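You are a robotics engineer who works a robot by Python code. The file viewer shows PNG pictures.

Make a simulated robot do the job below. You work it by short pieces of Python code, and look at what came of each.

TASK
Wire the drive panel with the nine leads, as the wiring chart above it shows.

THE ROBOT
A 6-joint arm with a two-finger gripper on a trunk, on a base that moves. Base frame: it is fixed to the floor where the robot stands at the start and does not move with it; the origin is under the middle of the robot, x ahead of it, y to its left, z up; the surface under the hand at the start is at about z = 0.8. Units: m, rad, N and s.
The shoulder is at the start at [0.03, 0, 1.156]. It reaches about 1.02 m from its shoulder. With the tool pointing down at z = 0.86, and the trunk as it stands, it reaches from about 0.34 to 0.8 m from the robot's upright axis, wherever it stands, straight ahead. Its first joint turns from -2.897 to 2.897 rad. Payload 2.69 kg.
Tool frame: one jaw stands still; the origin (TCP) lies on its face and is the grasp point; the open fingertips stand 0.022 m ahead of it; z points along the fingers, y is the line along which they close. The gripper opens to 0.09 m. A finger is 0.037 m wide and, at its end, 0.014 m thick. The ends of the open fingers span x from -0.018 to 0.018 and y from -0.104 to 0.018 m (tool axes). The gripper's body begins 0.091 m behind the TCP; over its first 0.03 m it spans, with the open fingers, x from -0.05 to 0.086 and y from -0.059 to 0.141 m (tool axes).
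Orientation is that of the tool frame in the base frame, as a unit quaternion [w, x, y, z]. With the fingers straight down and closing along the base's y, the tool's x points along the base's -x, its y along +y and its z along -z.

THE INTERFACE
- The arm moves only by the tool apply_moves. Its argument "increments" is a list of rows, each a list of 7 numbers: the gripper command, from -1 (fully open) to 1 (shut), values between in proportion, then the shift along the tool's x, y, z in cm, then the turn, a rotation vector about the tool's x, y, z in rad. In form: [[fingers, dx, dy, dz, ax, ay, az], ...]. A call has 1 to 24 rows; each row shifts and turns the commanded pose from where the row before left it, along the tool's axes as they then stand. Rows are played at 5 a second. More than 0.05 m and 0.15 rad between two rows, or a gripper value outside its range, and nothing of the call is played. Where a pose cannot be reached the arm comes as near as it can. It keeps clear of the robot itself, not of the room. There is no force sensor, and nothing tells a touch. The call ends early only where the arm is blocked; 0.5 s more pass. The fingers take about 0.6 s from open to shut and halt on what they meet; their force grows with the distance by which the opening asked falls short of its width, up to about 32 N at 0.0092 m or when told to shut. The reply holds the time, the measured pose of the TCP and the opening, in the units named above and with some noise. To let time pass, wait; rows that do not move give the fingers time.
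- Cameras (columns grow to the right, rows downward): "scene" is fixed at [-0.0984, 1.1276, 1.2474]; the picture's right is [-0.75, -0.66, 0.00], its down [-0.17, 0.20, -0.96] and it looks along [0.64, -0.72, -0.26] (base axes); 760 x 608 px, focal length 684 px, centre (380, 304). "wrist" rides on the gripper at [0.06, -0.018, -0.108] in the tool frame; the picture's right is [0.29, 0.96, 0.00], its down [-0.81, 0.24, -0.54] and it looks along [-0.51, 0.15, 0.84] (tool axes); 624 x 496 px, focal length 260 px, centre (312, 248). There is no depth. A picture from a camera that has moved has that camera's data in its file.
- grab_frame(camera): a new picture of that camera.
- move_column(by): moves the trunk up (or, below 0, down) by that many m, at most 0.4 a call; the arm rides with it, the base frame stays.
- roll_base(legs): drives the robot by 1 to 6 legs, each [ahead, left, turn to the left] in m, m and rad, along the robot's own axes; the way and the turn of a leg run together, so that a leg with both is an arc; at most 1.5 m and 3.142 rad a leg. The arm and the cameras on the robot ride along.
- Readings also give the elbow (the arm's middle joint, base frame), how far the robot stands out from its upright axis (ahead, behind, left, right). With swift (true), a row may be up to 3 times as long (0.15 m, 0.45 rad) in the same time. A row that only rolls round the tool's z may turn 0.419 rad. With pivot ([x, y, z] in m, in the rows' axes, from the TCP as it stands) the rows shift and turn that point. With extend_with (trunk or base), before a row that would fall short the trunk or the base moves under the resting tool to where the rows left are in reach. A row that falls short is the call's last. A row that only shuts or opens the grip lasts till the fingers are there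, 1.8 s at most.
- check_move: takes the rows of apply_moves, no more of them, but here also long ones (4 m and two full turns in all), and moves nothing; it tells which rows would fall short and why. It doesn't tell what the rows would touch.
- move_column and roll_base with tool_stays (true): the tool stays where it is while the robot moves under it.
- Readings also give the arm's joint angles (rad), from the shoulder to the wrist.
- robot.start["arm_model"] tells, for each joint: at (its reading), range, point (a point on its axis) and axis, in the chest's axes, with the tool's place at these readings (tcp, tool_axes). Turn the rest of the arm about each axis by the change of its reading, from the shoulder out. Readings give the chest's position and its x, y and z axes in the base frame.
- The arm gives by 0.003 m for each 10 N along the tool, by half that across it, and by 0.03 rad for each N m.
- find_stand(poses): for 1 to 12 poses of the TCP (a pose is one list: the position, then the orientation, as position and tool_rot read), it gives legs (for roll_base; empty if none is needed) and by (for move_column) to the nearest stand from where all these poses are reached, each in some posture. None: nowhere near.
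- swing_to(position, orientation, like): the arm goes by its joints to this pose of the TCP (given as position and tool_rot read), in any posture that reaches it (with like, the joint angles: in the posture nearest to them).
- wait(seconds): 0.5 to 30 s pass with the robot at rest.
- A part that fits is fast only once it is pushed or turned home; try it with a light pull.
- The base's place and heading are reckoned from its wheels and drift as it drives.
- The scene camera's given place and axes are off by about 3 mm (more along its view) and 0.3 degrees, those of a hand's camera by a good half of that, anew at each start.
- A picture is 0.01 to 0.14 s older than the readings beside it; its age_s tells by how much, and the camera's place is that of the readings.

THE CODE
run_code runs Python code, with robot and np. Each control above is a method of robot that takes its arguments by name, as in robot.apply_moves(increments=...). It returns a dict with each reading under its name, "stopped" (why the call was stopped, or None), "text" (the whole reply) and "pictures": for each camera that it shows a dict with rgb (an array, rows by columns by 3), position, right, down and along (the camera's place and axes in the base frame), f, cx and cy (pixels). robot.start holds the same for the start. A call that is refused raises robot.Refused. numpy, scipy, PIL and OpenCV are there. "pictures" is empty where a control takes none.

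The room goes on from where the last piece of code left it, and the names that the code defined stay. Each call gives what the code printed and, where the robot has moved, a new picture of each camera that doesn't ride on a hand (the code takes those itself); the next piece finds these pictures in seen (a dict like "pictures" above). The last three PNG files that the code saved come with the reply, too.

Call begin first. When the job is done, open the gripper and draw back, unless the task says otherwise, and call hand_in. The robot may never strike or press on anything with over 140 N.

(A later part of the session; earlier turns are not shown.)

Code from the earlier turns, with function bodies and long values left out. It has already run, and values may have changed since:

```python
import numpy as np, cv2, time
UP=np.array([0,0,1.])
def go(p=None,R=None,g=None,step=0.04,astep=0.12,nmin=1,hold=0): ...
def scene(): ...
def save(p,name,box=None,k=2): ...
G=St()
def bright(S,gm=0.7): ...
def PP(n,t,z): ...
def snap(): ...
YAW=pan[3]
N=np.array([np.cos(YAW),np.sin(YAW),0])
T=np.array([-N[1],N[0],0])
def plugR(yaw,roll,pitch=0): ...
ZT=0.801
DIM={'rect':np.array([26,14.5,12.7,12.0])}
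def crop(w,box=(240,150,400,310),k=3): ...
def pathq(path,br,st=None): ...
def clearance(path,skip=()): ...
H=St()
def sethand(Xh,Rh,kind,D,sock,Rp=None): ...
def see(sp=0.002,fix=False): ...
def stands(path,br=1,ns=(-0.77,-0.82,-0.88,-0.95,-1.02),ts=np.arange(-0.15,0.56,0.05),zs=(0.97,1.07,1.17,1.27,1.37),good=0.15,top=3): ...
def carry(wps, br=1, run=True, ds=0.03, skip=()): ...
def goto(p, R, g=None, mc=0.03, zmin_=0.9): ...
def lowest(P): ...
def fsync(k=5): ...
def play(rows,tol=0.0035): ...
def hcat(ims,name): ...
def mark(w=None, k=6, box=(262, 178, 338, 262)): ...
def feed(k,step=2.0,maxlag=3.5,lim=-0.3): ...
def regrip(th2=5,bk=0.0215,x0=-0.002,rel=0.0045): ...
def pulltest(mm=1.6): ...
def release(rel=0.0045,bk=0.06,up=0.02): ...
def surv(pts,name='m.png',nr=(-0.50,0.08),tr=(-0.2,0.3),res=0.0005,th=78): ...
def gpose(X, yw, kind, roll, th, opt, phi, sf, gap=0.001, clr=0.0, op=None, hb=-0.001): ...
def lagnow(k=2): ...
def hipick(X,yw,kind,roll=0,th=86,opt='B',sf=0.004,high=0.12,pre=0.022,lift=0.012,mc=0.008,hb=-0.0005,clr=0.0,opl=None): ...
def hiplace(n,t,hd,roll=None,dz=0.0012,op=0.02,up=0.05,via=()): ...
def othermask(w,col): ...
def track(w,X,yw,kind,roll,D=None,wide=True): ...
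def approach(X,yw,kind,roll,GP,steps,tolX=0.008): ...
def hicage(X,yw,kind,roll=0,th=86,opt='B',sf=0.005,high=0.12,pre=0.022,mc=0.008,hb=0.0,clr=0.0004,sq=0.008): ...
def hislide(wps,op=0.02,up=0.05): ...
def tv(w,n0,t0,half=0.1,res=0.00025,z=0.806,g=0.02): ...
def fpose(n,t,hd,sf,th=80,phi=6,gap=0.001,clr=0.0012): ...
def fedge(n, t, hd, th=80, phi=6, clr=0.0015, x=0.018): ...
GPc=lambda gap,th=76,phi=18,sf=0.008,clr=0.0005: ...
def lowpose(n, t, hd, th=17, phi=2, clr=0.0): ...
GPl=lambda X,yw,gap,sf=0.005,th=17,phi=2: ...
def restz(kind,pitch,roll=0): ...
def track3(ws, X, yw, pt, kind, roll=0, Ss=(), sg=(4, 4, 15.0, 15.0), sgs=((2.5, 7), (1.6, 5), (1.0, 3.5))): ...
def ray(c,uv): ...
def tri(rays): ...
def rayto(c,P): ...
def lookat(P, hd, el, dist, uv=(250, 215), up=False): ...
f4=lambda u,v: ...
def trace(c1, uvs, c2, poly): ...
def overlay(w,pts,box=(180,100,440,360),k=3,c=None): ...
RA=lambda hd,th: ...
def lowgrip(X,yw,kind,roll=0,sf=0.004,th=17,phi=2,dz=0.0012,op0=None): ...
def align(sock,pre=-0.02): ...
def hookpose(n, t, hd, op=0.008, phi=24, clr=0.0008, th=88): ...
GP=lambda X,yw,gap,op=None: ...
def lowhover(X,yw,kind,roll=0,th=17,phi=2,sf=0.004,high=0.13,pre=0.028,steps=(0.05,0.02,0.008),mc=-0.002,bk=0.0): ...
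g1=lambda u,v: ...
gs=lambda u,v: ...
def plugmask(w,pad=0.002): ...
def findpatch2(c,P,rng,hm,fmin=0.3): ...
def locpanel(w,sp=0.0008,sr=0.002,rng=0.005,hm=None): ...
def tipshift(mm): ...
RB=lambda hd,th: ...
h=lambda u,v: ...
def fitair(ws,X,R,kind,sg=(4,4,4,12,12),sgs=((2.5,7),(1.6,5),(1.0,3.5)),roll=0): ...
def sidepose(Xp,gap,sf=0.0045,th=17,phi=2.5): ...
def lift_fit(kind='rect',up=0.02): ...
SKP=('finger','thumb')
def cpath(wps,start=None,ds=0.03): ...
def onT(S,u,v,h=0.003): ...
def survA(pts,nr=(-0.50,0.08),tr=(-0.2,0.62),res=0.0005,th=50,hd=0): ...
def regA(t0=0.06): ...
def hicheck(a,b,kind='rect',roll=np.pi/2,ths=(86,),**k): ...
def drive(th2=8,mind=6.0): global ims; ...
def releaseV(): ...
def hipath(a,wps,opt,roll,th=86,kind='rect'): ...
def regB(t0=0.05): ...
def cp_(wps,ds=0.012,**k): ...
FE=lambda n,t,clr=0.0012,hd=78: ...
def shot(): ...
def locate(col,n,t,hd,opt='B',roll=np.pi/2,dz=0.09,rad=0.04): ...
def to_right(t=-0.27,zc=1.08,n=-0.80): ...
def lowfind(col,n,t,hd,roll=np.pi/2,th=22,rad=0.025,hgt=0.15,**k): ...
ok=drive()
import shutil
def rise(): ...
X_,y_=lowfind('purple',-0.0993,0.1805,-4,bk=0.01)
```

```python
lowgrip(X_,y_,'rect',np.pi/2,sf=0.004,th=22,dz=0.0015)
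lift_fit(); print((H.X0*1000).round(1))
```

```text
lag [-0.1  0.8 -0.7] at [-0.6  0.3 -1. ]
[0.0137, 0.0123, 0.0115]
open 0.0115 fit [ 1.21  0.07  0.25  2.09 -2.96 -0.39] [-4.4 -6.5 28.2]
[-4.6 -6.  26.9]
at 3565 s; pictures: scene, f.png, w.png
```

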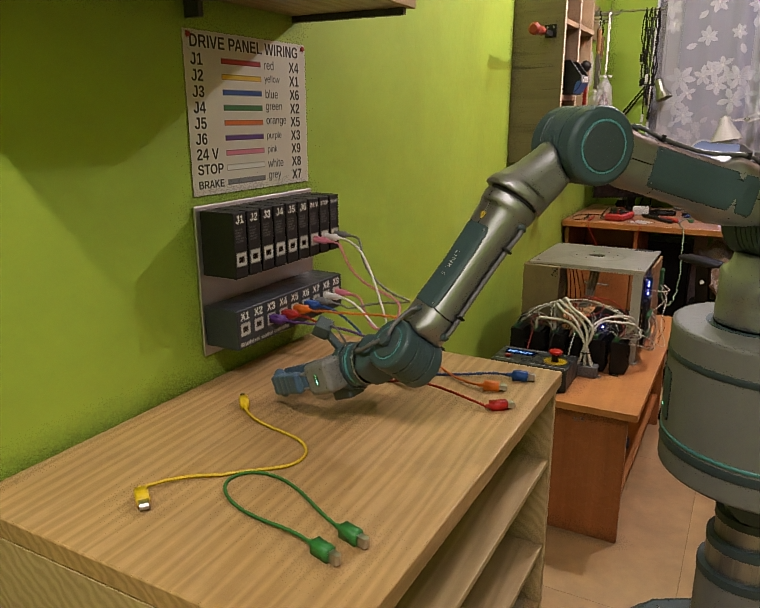

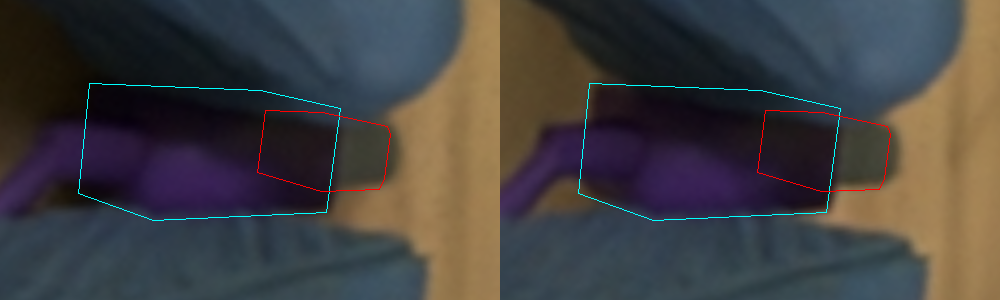

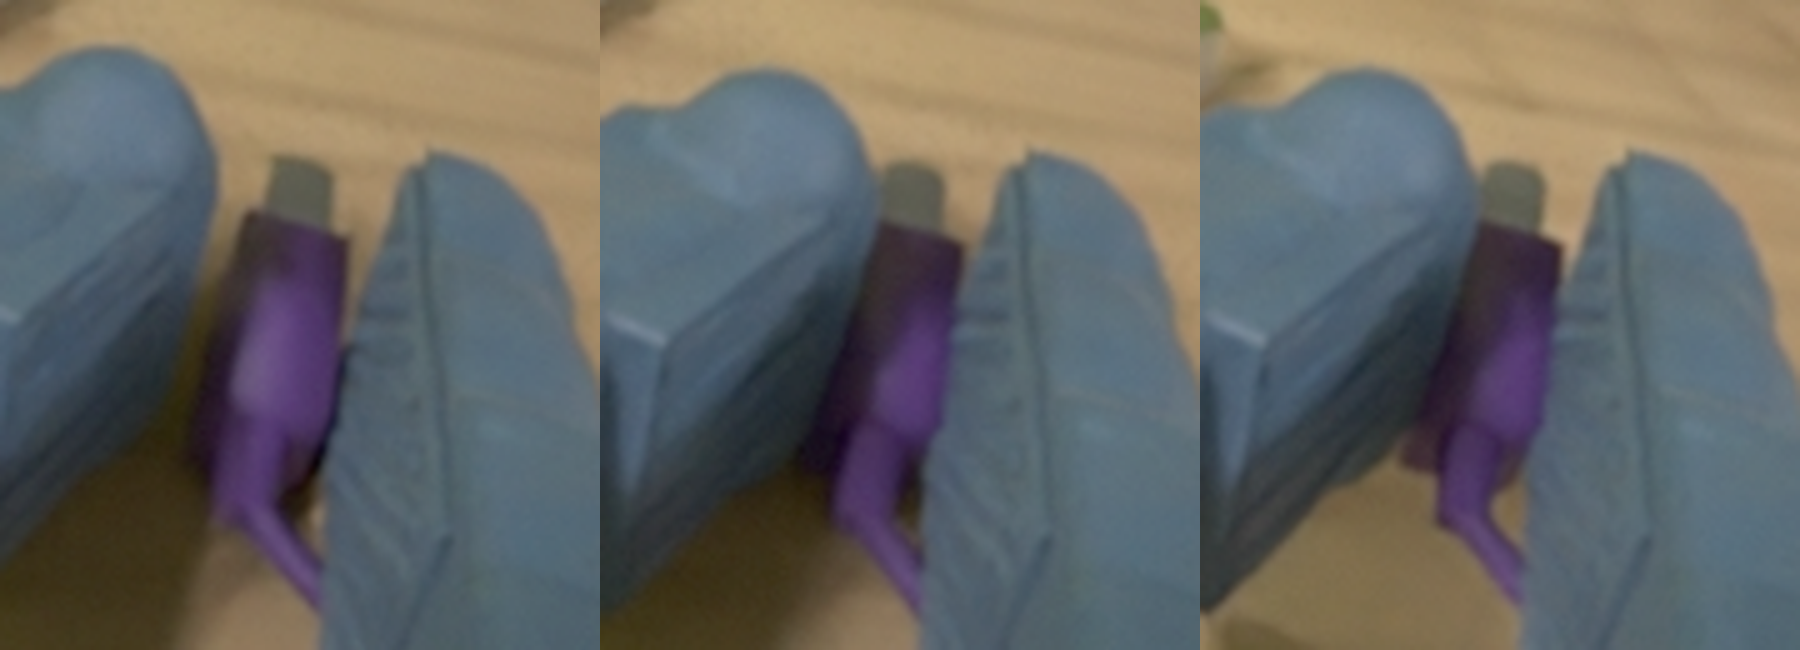

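```python
def setX(): H.X=np.array([H.X0[0]+0.0001,-0.0062,H.X[2]+0.0002]); H.R=H.R0.copy(); print((H.X*1000).round(1))
setX()
carry([(-0.11,0.185,0.88,-8,90,0),(-0.13,0.16,0.98,0,60,0),(-0.13,0.10,1.04,0,0,0)],skip=SKP+('block',),ds=0.012); S1=scene()
carry([(-0.09,-0.025,1.035,0,0,0)],skip=SKP,ds=0.012); S2=scene()
sethand(H.X,H.R,'rect',DIM['rect'],'J6',plugR(YAW,0)); H.Wd=0.0127
print(see(0.004,True)); hcat([crop(S_,(200,170,480,420),3) for S_ in (S1,S2)],'s.png'); save(bright(H.w,0.8),'w.png',(60,0,560,420),2)
```

```text
[-4.5 -6.2 28.4]
margin 0.64 (0.045, 'body/table')
margin 0.64 (0.1658, 'body/X4')
tip [-79.3   9.1  17.8] lag [-0.7 -1.2 -2.7] rot [ 5. -5.  0.] k 12 rms 0.10 open 0.0115
at 3574 s; pictures: scene, s.png, w.png
```

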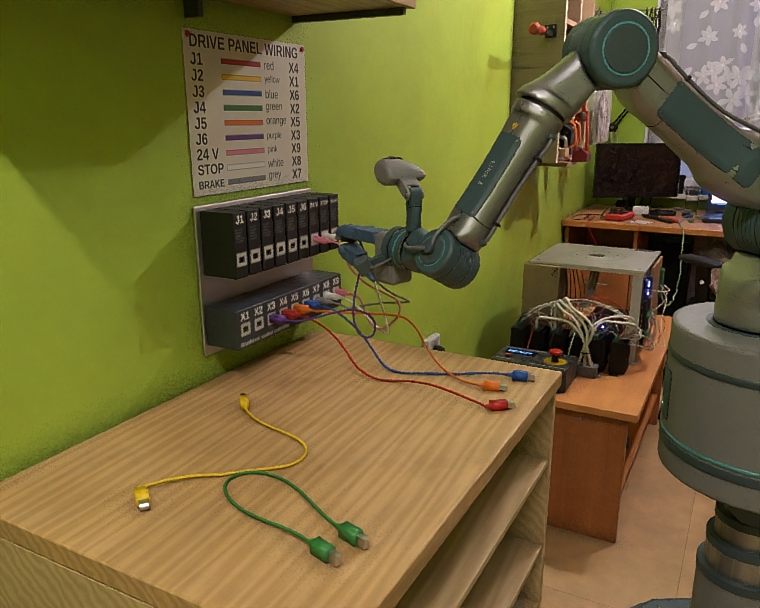

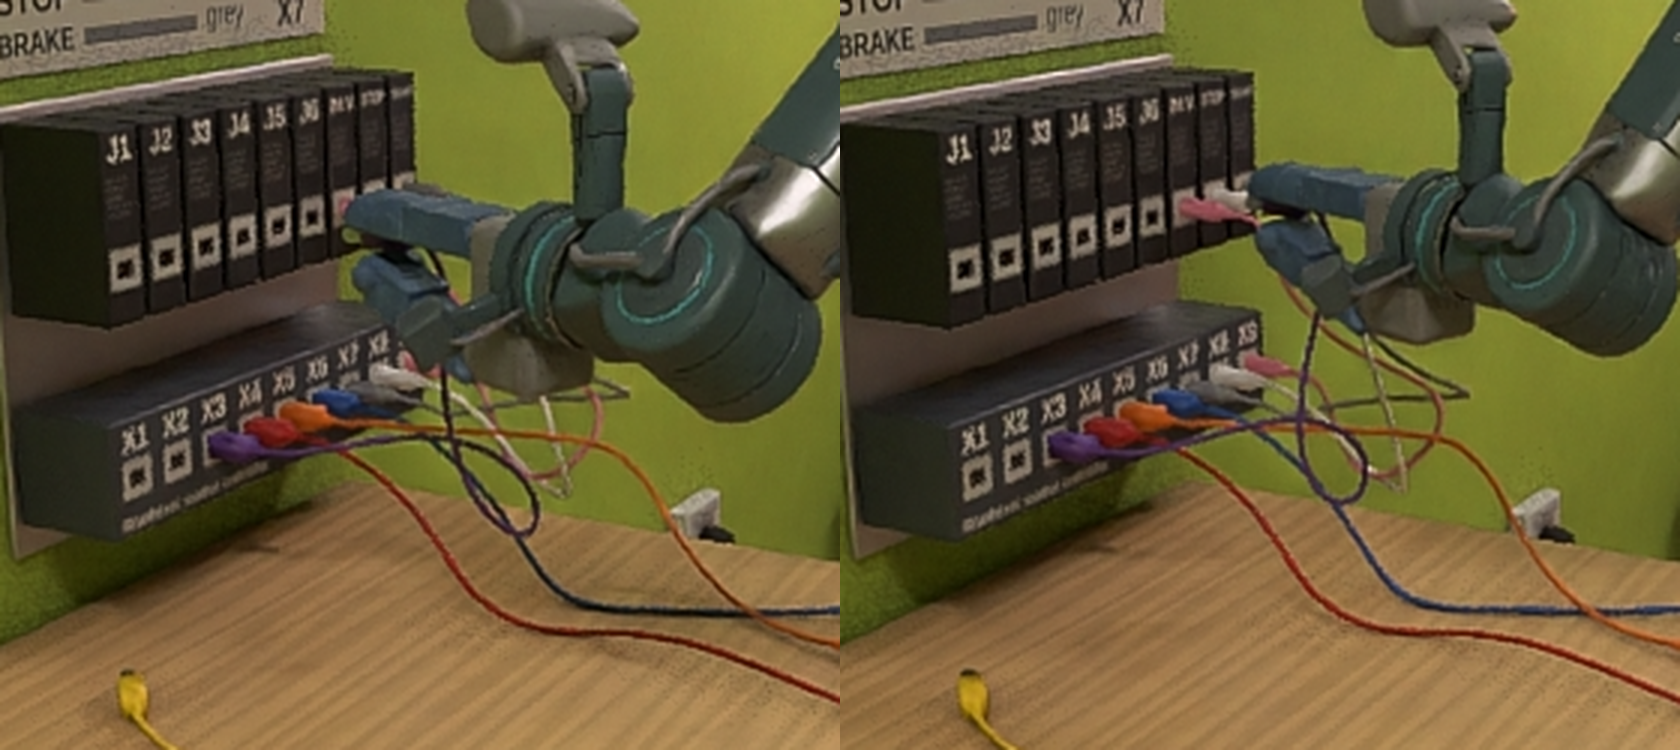

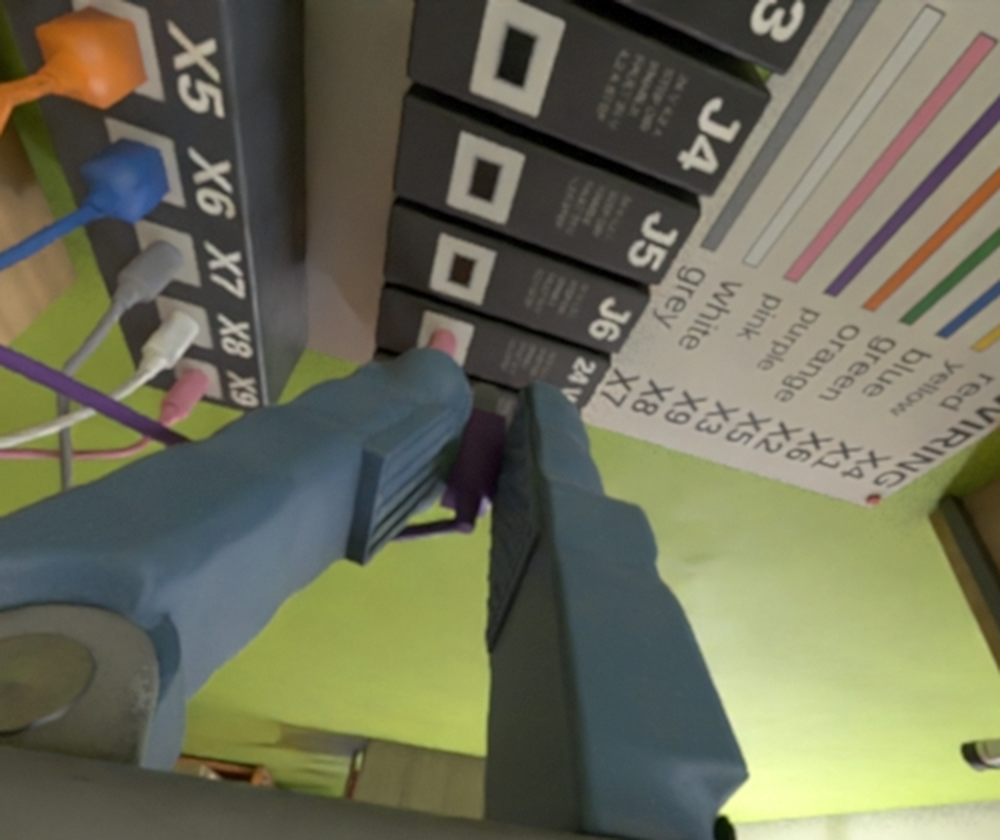

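```python
align('J6')
```

```text
tip [-19.5   0.1  -0.2] lag [-1.3 -0.8 -3. ] rot [ 6. -5. -2.] k 9 rms 0.09 open 0.0115
3 tip [-8.5 -0.2  0.3] lag [-1.7 -0.6 -3.3] rot [ 6. -5. -1.] k 9 rms 0.10 open 0.0115
2 tip [-3.8 -0.  -0.1] lag [-1.6 -1.2 -3.1] rot [ 6. -5. -1.] k 9 rms 0.10 open 0.0115
at 3580 s; pictures: scene, w.png
```

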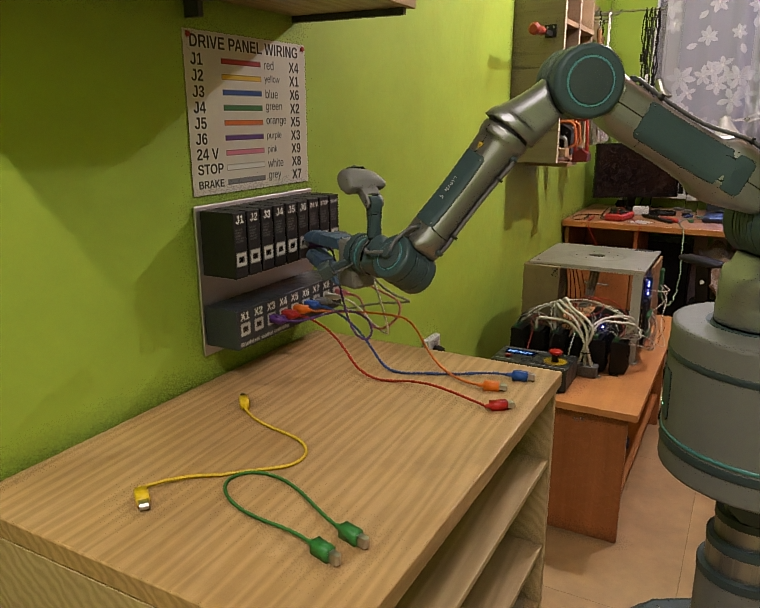

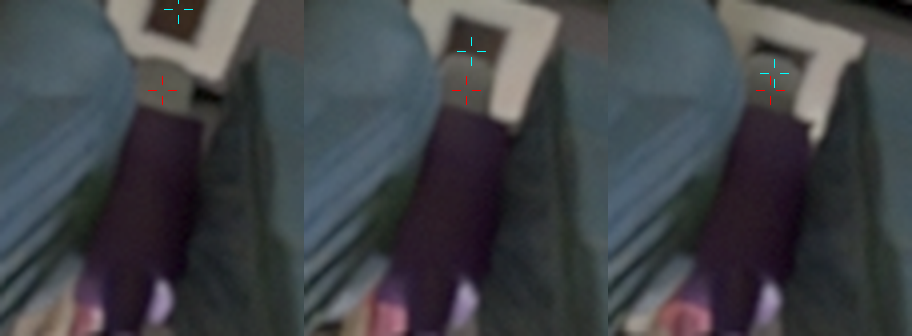

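```python
def finish():
    ok=drive(); print(ok); shutil.copy('w.png','f.png')
    if ok and (H.lag-H.lag0)[0]<-6.5:
        d=pulltest(); print(d)
        if d<0.6: releaseV(); return True
    return False
finish()
```

```text
tip [-1.9  0.5 -0.1] lag [-1.7 -0.6 -3. ] rot [ 6. -5. -1.] k 9 rms 0.11 open 0.0115 dlag [-0.1  0.5  0. ] corner -11.8
tip [-0.   0.4 -0.1] lag [-1.8 -0.7 -3. ] rot [ 6. -5. -0.] k 9 rms 0.10 open 0.0115 dlag [-0.2  0.4  0.1] corner -10.0
tip [1.4 0.  0.6] lag [-2.4 -1.1 -2.4] rot [ 5. -7. -1.] k 8 rms 0.13 open 0.0115 dlag [-0.8  0.   0.7] corner -8.5
tip [3.1 0.1 0.5] lag [-2.7 -0.9 -2.5] rot [ 4. -8. -4.] k 8 rms 0.12 open 0.0115 dlag [-1.1  0.2  0.5] corner -6.8
tip [4.9 0.2 0.4] lag [-2.8 -0.9 -2.7] rot [ 4. -8. -3.] k 8 rms 0.11 open 0.0115 dlag [-1.3  0.3  0.4] corner -5.0
tip [5.8 0.2 0.3] lag [-4.  -0.8 -2.7] rot [ 3. -8. -4.] k 7 rms 0.14 open 0.0115 dlag [-2.4  0.3  0.3] corner -4.1
tip [6.9 0.1 0.3] lag [-4.8 -0.8 -2.8] rot [ 3. -8. -6.] k 7 rms 0.14 open 0.0115 dlag [-3.3  0.4  0.3] corner -3.0
tip [9.6 0.1 0.2] lag [-4.2 -0.9 -2.8] rot [ 3. -7. -4.] k 11 rms 0.20 open 0.0115 dlag [-2.6  0.3  0.2] corner -0.3
before closing tip [ 9.9 -0.2  0.3] lag [-1.4 -1.6 -2.9] rot [ 5. -4.  0.] k 8 rms 0.12 open 0.0177
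closed 0.012 0.0117 tip [ 9.8 -0.4  0.2] lag [-1.4 -1.7 -3.1] rot [ 2. -6. -2.] k 8 rms 0.11 open 0.0117 corner -3.6
tip [ 9.8 -0.4  0.2] lag [-2.9 -1.7 -3.1] rot [ 2. -5. -2.] k 8 rms 0.11 open 0.0117 dlag [-1.5  0.   0. ] corner -3.6
tip [ 9.9 -0.4  0.2] lag [-4.4 -1.7 -3.1] rot [ 2. -4. -2.] k 8 rms 0.11 open 0.0117 dlag [-3.  0.  0.] corner -3.6
tip [ 9.9 -0.4  0.1] lag [-5.9 -1.6 -3.2] rot [ 2. -6. -3.] k 8 rms 0.11 open 0.0117 dlag [-4.5  0.  -0. ] corner -3.6
tip [11.8 -0.3  0. ] lag [-5.5 -1.5 -3.3] rot [ 2. -5. -4.] k 8 rms 0.11 open 0.0117 dlag [-4.   0.2 -0.1] corner -1.6
tip [11.8 -0.3 -0. ] lag [-6.9 -1.5 -3.2] rot [ 1. -3. -3.] k 8 rms 0.11 open 0.0117 dlag [-5.5  0.2 -0.1] corner -1.6
tip [11.9 -0.2 -0.1] lag [-8.3 -1.5 -3.3] rot [ 1. -3. -3.] k 8 rms 0.11 open 0.0117 dlag [-6.9  0.2 -0.1] corner -1.5
tip [12.  -0.2 -0.1] lag [-9.8 -1.5 -3.3] rot [ 1. -2. -3.] k 8 rms 0.11 open 0.0117 dlag [-8.4  0.2 -0.2] corner -1.4
True
home 12.0, unloaded 12.0, pulled 12.0 dlag [ 1.6  0.1 -0.3]
again home 11.9
-0.007331355236557258
{'X8': 'white', 'J8': 'white', 'X7': 'grey', 'J9': 'grey', 'X9': 'pink', 'J7': 'pink', 'X6': 'blue', 'X5': 'orange', 'X4': 'red', 'X3': 'purple', 'J6': 'purple'} [-0.0663  0.03    1.0354]
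at 3604 s; pictures: scene, f.png, w.png
```

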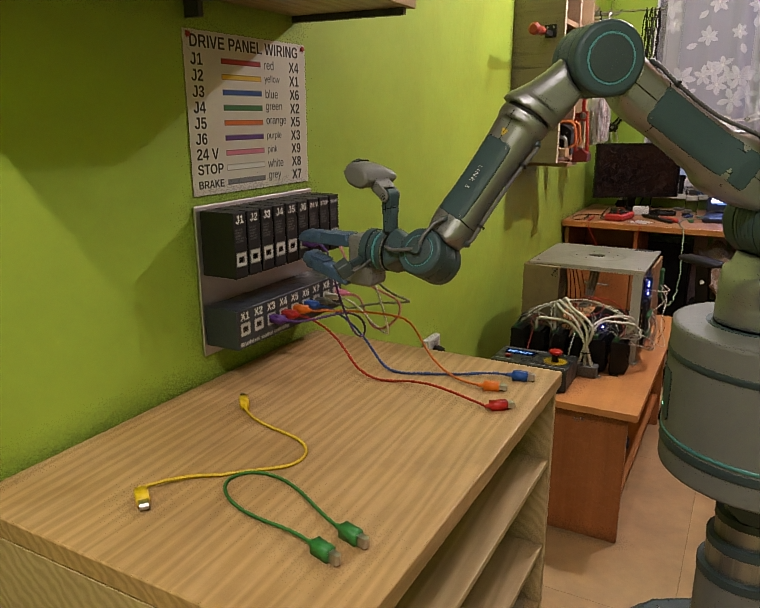

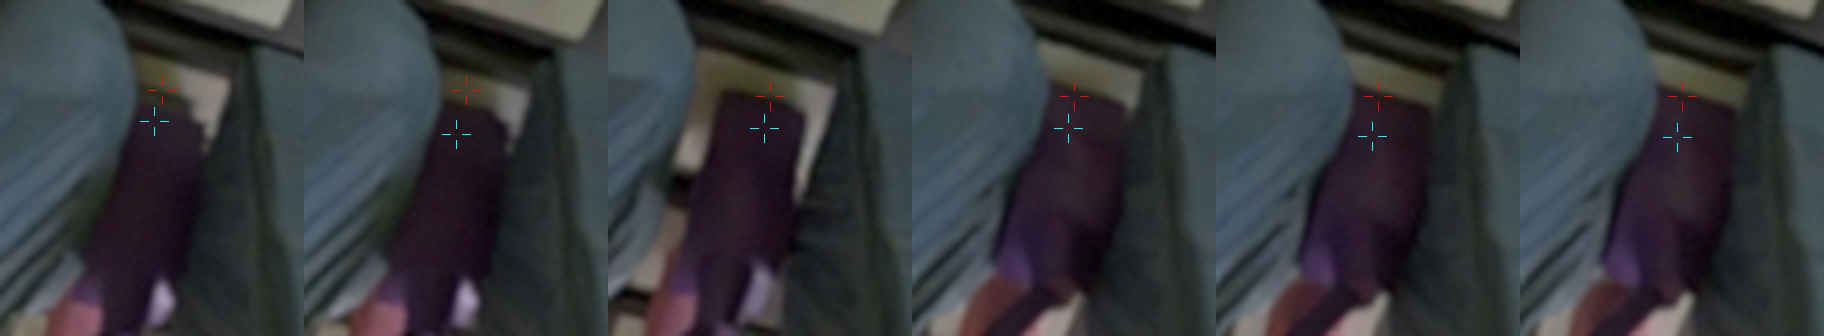

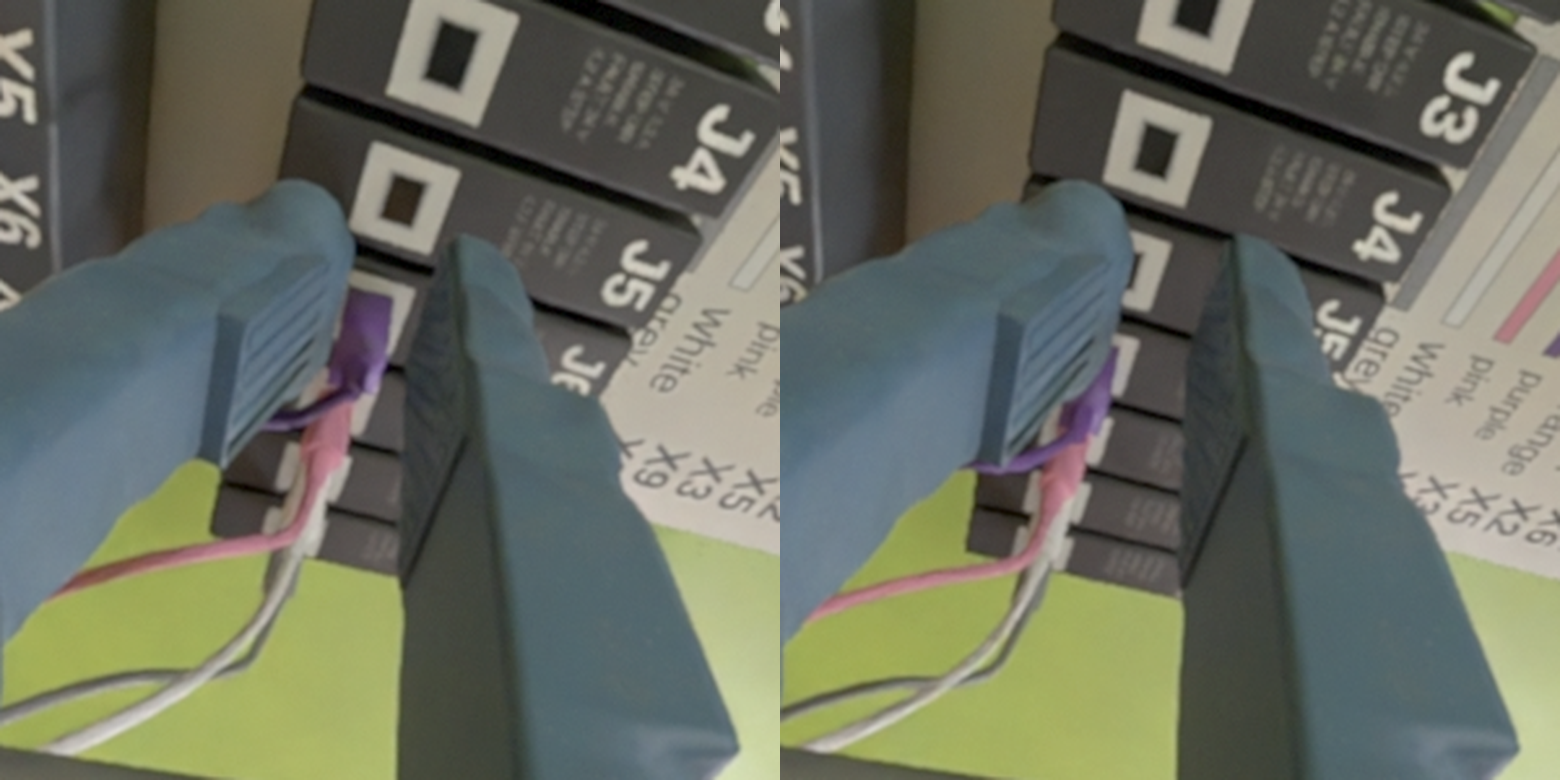

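```python
rise()
WS=survA(((-0.40,0.02,1.0),(-0.28,0.02,1.03)),tr=(-0.2,0.25))
S=scene(); print(onT(S,499,387,0.007),onT(S,484,384,0.007))
```

```text
resync [ 0.6 -0.3 -2.2] [-3.6 -4.8  1.7]
[-0.3973 -0.0179  0.808 ] [-0.3708 -0.0184  0.808 ]
at 3613 s; pictures: scene, m.png
```

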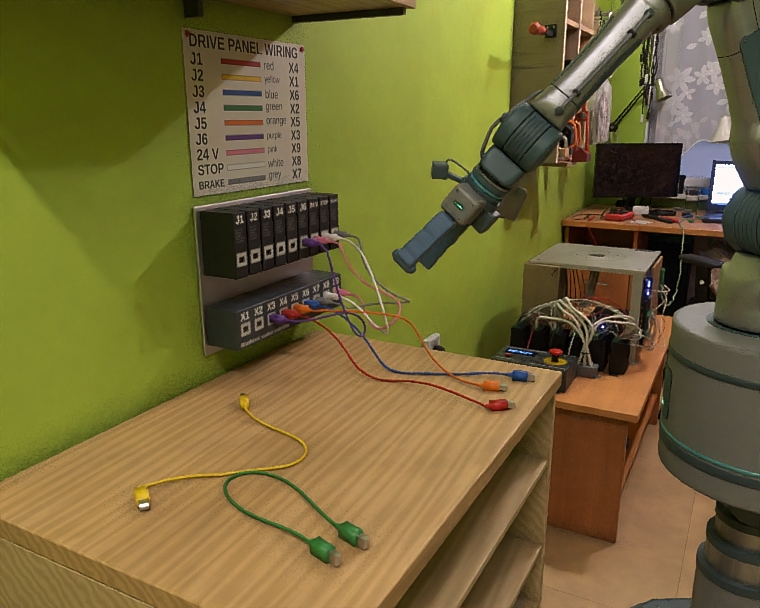

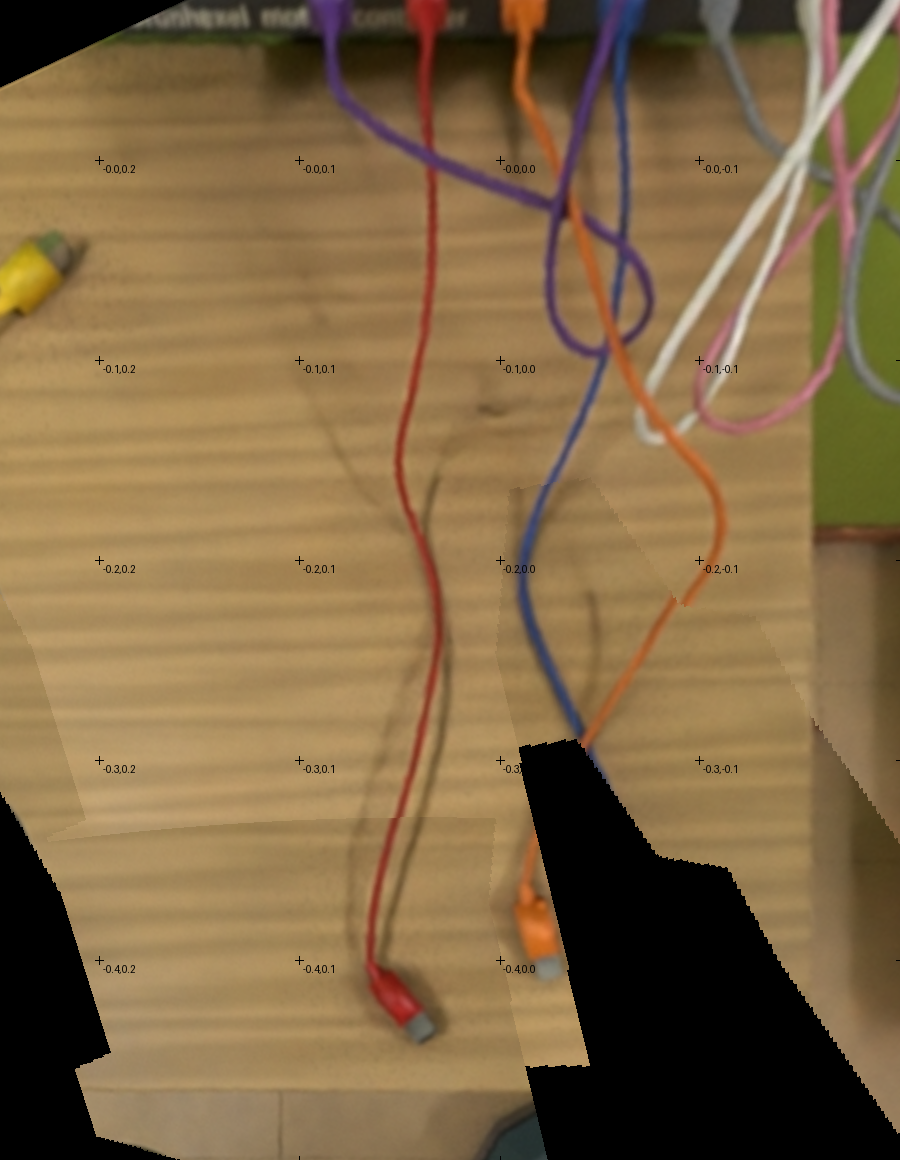

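```python
WO=[(-0.39,0.0,0.86,170,0),(-0.35,0.10,0.87,110,0),(-0.25,0.17,0.86,40,0),(-0.15,0.17,0.83,-10,0)]
for opt in 'BA':
    P=hipath((-0.396,-0.021,195),WO,opt,np.pi/2,86); print(opt,round(pathq(P,1)[0],2),clearance(P,SKP),stands(P,ts=np.arange(-0.35,0.56,0.05),good=0.2))
```

```text
B 0.54 (0.0813, 'body/table') [(0.54, (-0.8, -0.265, 1.077)), (0.53, (-0.8, -0.265, 1.07)), (0.44, (-0.8, -0.265, 1.17))]
A -9 (0.0813, 'body/table') [(-1.0, (-0.77, -0.25, 1.07)), (-1.0, (-0.77, -0.25, 1.17)), (-1.0, (-0.77, -0.25, 0.97))]
at 3613 s; pictures: none, as the robot has not moved
```

```python
goto(PP(-0.33,0.05,1.08),RB(20,80),g=-1); goto(PP(-0.37,0.0,1.05),RB(110,86))
X,yw=locate('orange',-0.396,-0.021,195,rad=0.025)
hipick(X,yw,'rect',np.pi/2,th=86,opt='B',high=0.07)
```

```text
no blob
located [-0.3939 -0.0196  0.8083] 193.6 0.44
phi 14.7 margin 0.50 (0.0722, 'body/table')
0.05 [-0.3947 -0.0192  0.8083] 194.7 0.37
0.022 [-0.3935 -0.0207  0.8083] 197.1 0.25
at [ 1.   1.2 -0. ] [-0.7  1.8  0.3] phi 21.4 openings [0.0147, 0.014, 0.0134, 0.0134]
at 3637 s; pictures: scene, f.png, w.png
```

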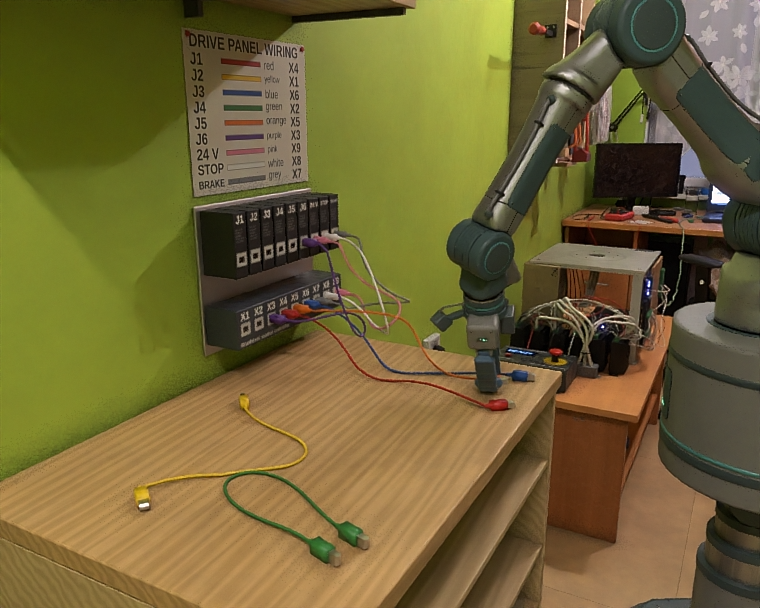

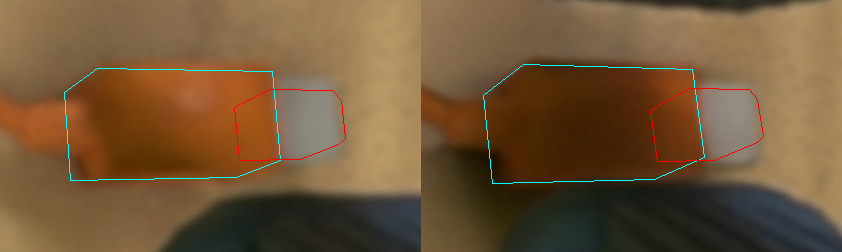

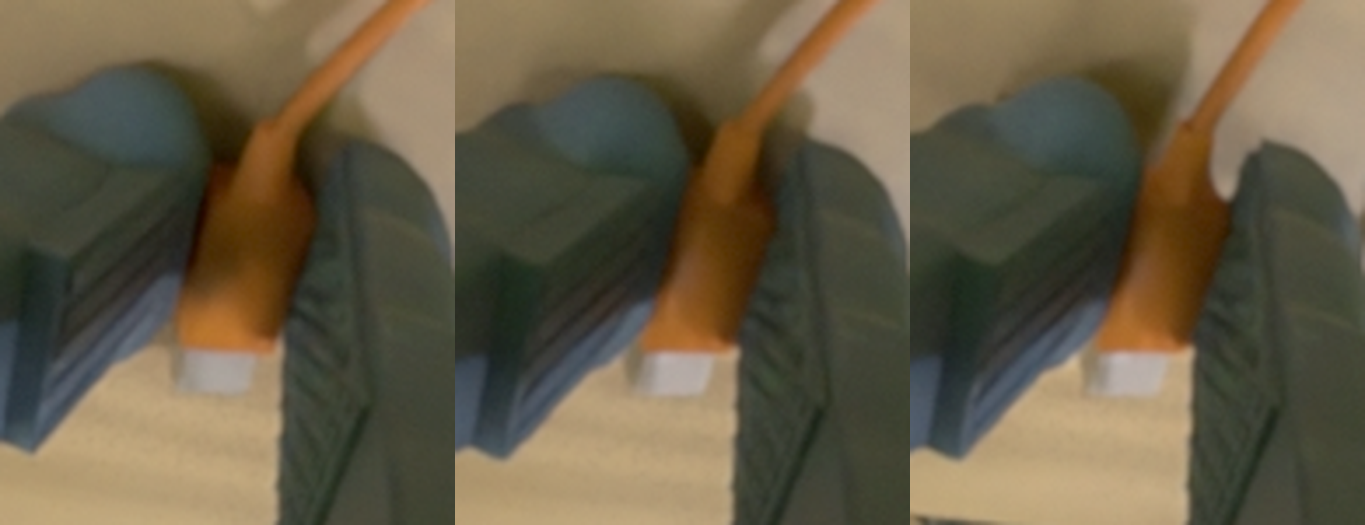

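```python
XO,yO=hiplace(-0.15,0.17,-12,via=[(-0.39,0.0,0.87,170),(-0.35,0.10,0.88,110),(-0.25,0.17,0.86,40),(-0.16,0.17,0.83,-10)])
```

```text
margin 0.50 (0.091, 'body/table')
  no blob
placed [-0.1484  0.1714  0.8083] -11.4 0.07
at 3652 s; pictures: scene, s.png
```

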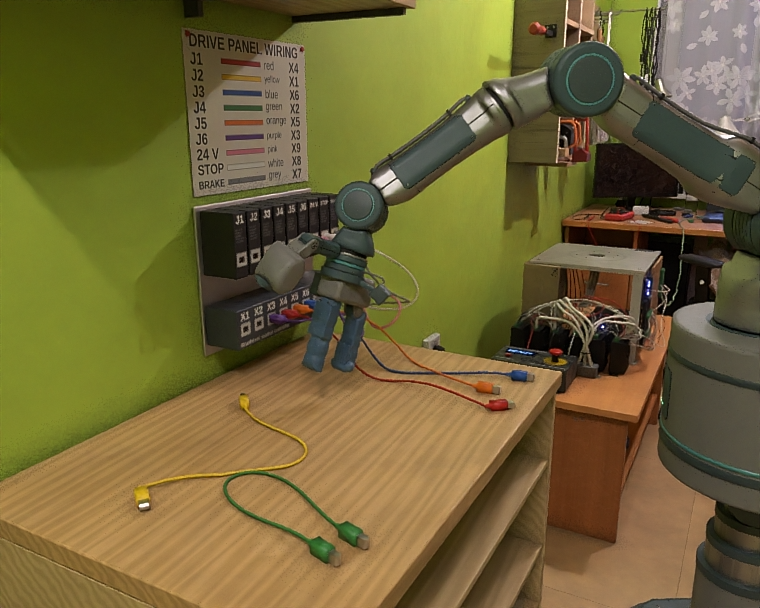

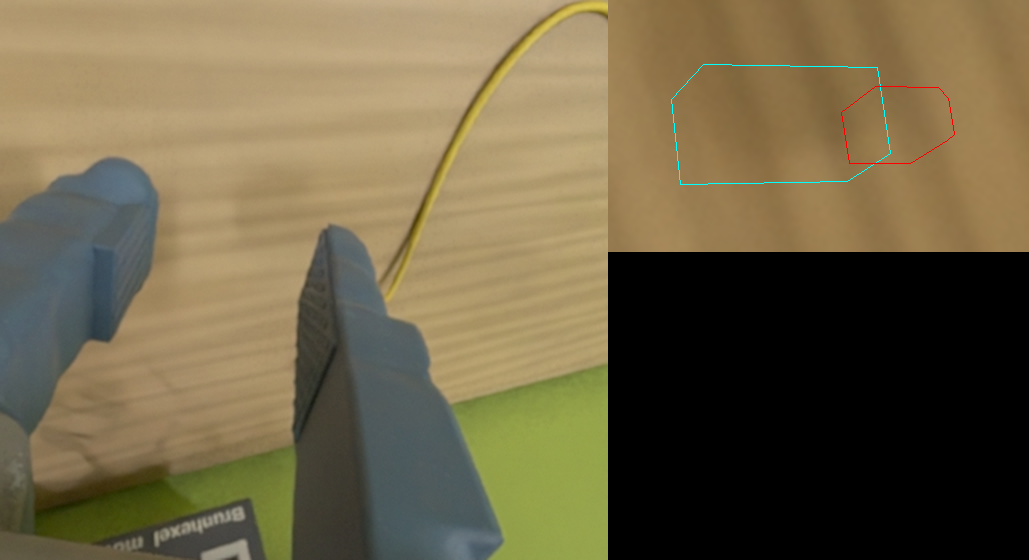

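```python
go(G.cp+UP*0.08-N*0.05,step=0.03); goto(PP(-0.30,0.05,1.05),RB(20,80),g=-1); w0=snap(); goto(PP(-0.36,0.0,1.02),RB(110,86))
S=scene(); a=onT(S,495,390,0.007); b=onT(S,478,386,0.007); hd=np.degrees(np.arctan2(a[1]-b[1],a[0]-b[0]))%360; print(a,b,hd)
X,yw=locate('orange',a[0],a[1],min(hd,195),rad=0.03,roll=0)
hcat([crop(bright(w0,0.85),(60,0,560,400),1.8),crop(bright(H.wl,0.85),(150,0,450,300),2.4)],'w.png'); save(S,'s.png',(250,200,560,430),4)
```

```text
[-0.3958 -0.0024  0.808 ] [-0.365  -0.0053  0.808 ] 174.7312001924971
  no blob
located [-0.3904 -0.0049  0.8074] 184.7 0.32
at 3661 s; pictures: scene, w.png, s.png
```

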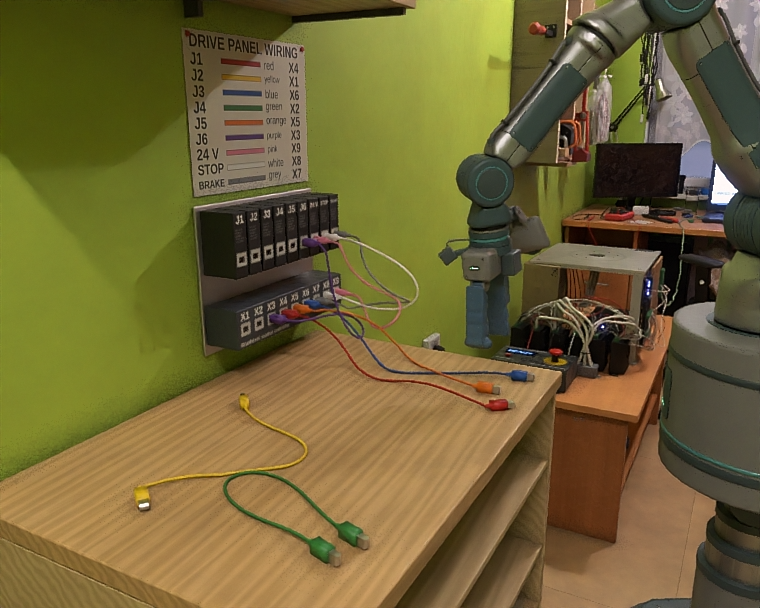

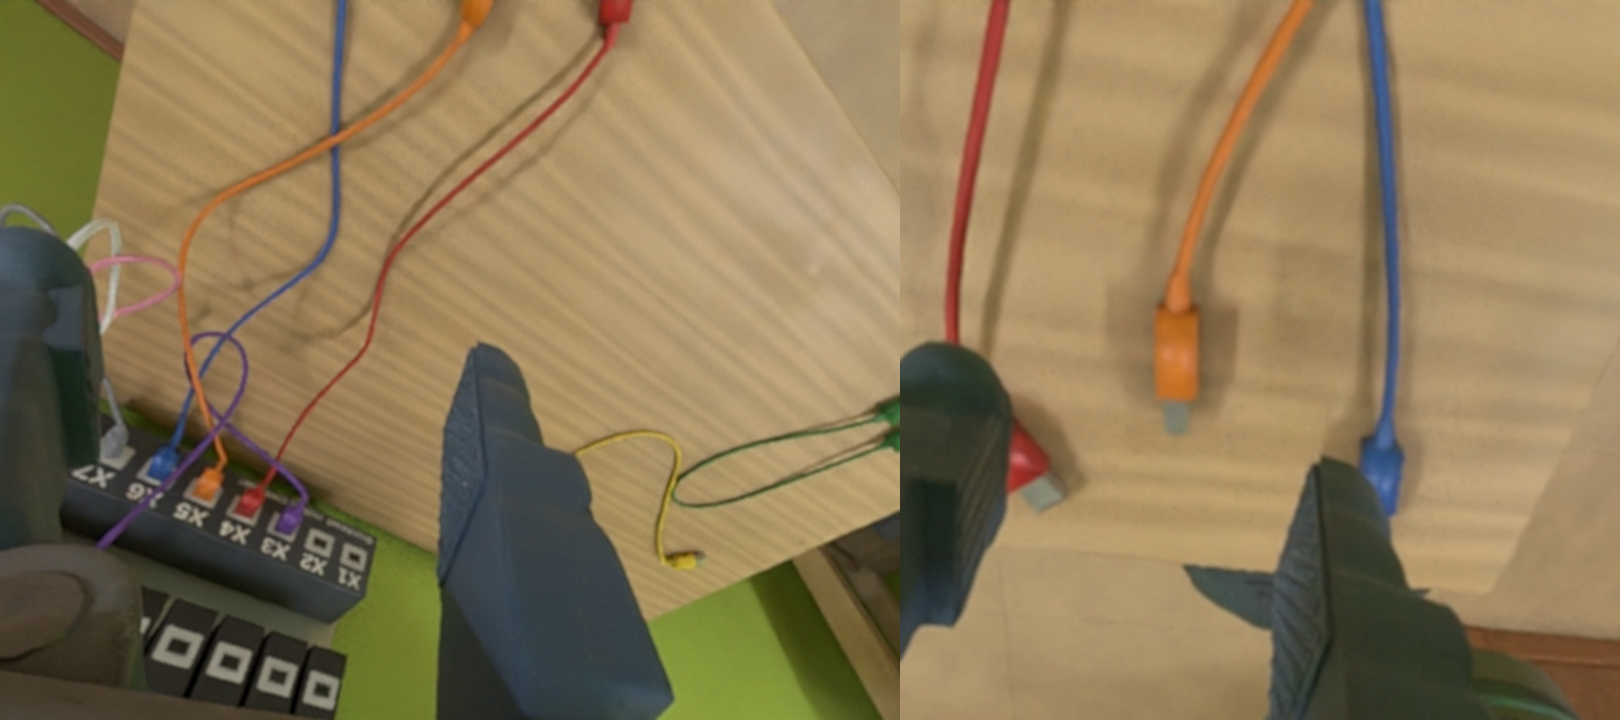

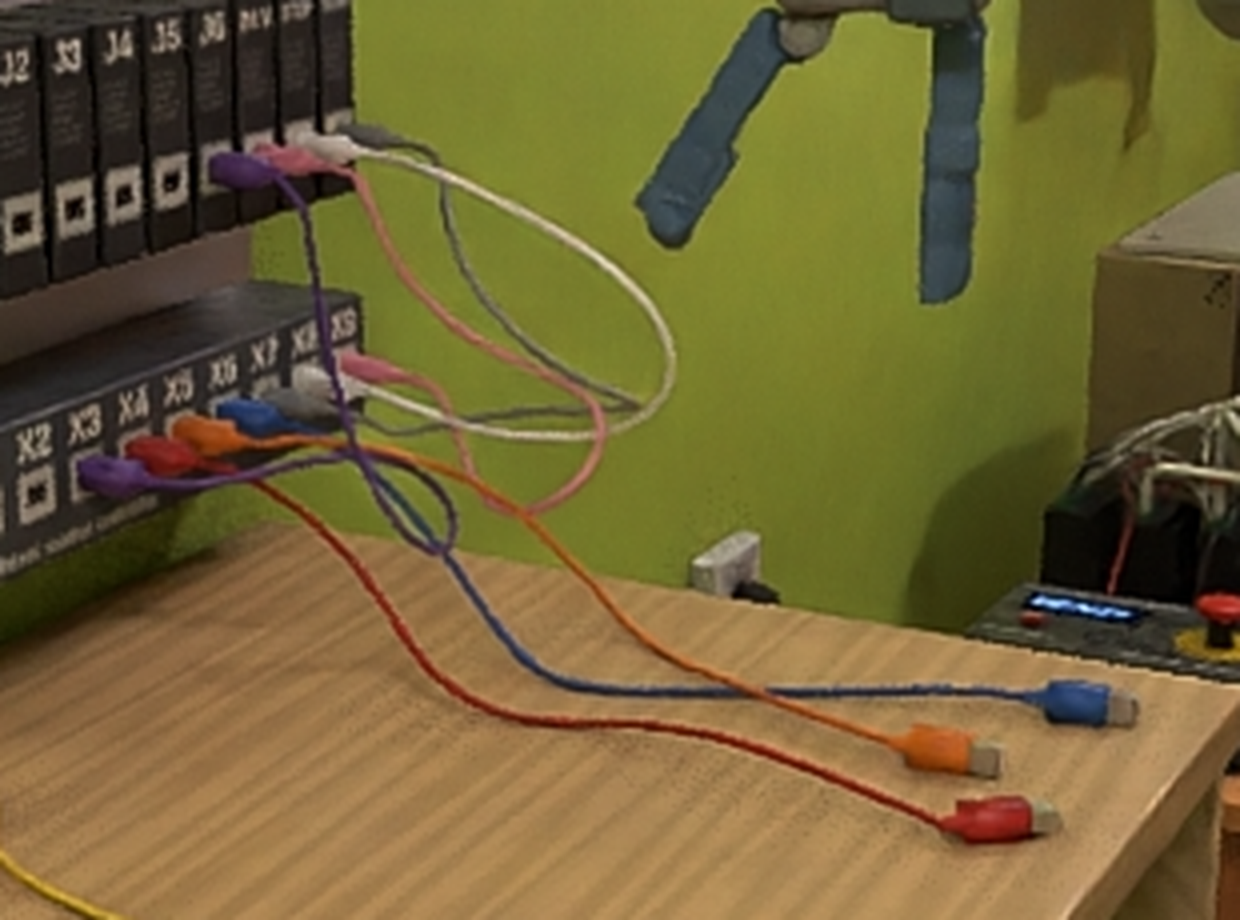

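```python
X[2]=ZT+0.00725
hipick(X,yw,'rect',np.pi/2,th=86,opt='B',high=0.07)
cp_([(-0.385,0.0,0.865,175,0)],ds=0.01); print(G.open)
```

```text
phi 14.7 margin 0.61 (0.0722, 'body/table')
0.05 [-0.3891 -0.0035  0.8083] 185.3 0.28
0.022 [-0.3894 -0.0034  0.8083] 186.5 0.2
at [ 2.3  0.2 -0.4] [ 1.4 -0.2  1.5] phi 21.4 openings [0.0144, 0.013, 0.0124, 0.0124]
margin 0.73 (0.0918, 'body/table')
0.0124
at 3673 s; pictures: scene, f.png, w.png
```

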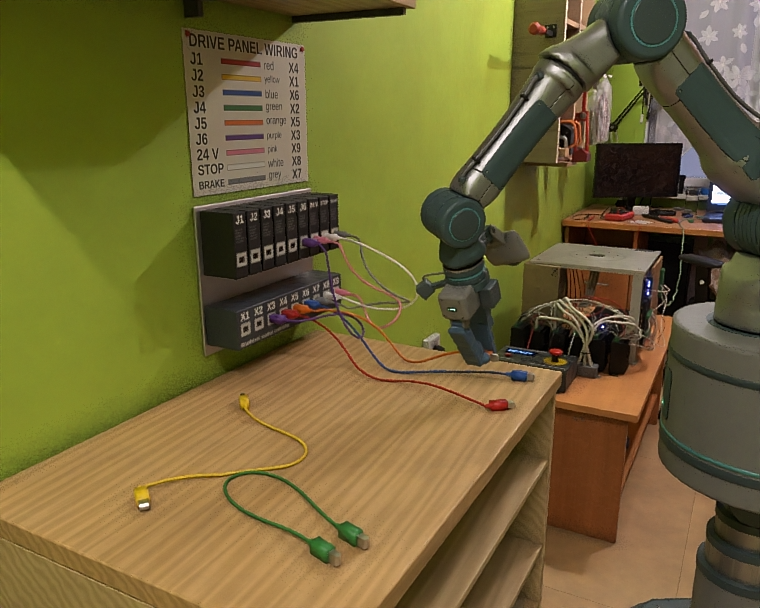

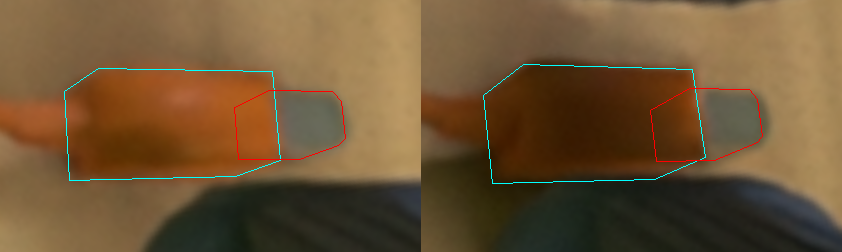

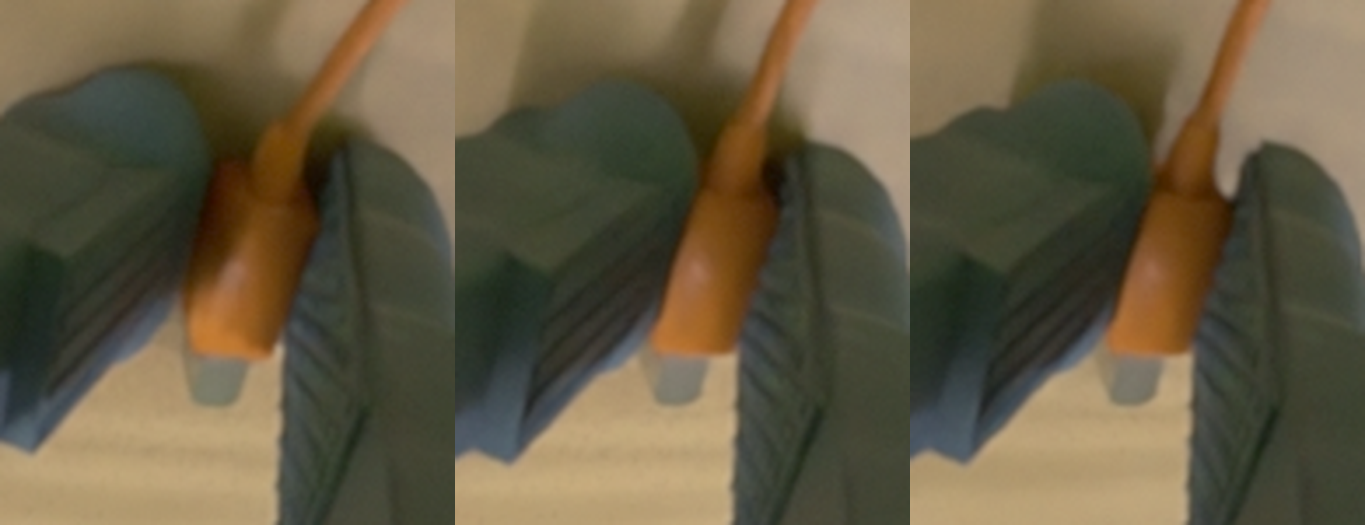

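```python
for w_ in [(-0.35,0.10,0.865,110,0),(-0.26,0.17,0.85,45,0),(-0.17,0.17,0.83,-10,0)]:
    cp_([w_],ds=0.012); print(G.open)
    if G.open<0.008: break
else: XO,yO=hiplace(-0.16,0.168,-14)
```

```text
margin 0.77 (0.1365, 'body/table')
0.0124
margin 0.83 (0.1215, 'body/table')
0.0124
margin 0.48 (0.1015, 'body/table')
0.0121
margin 0.45 (0.0918, 'body/table')
  no blob
placed [-0.1583  0.1699  0.8083] -18.3 0.07
at 3688 s; pictures: scene, s.png
```

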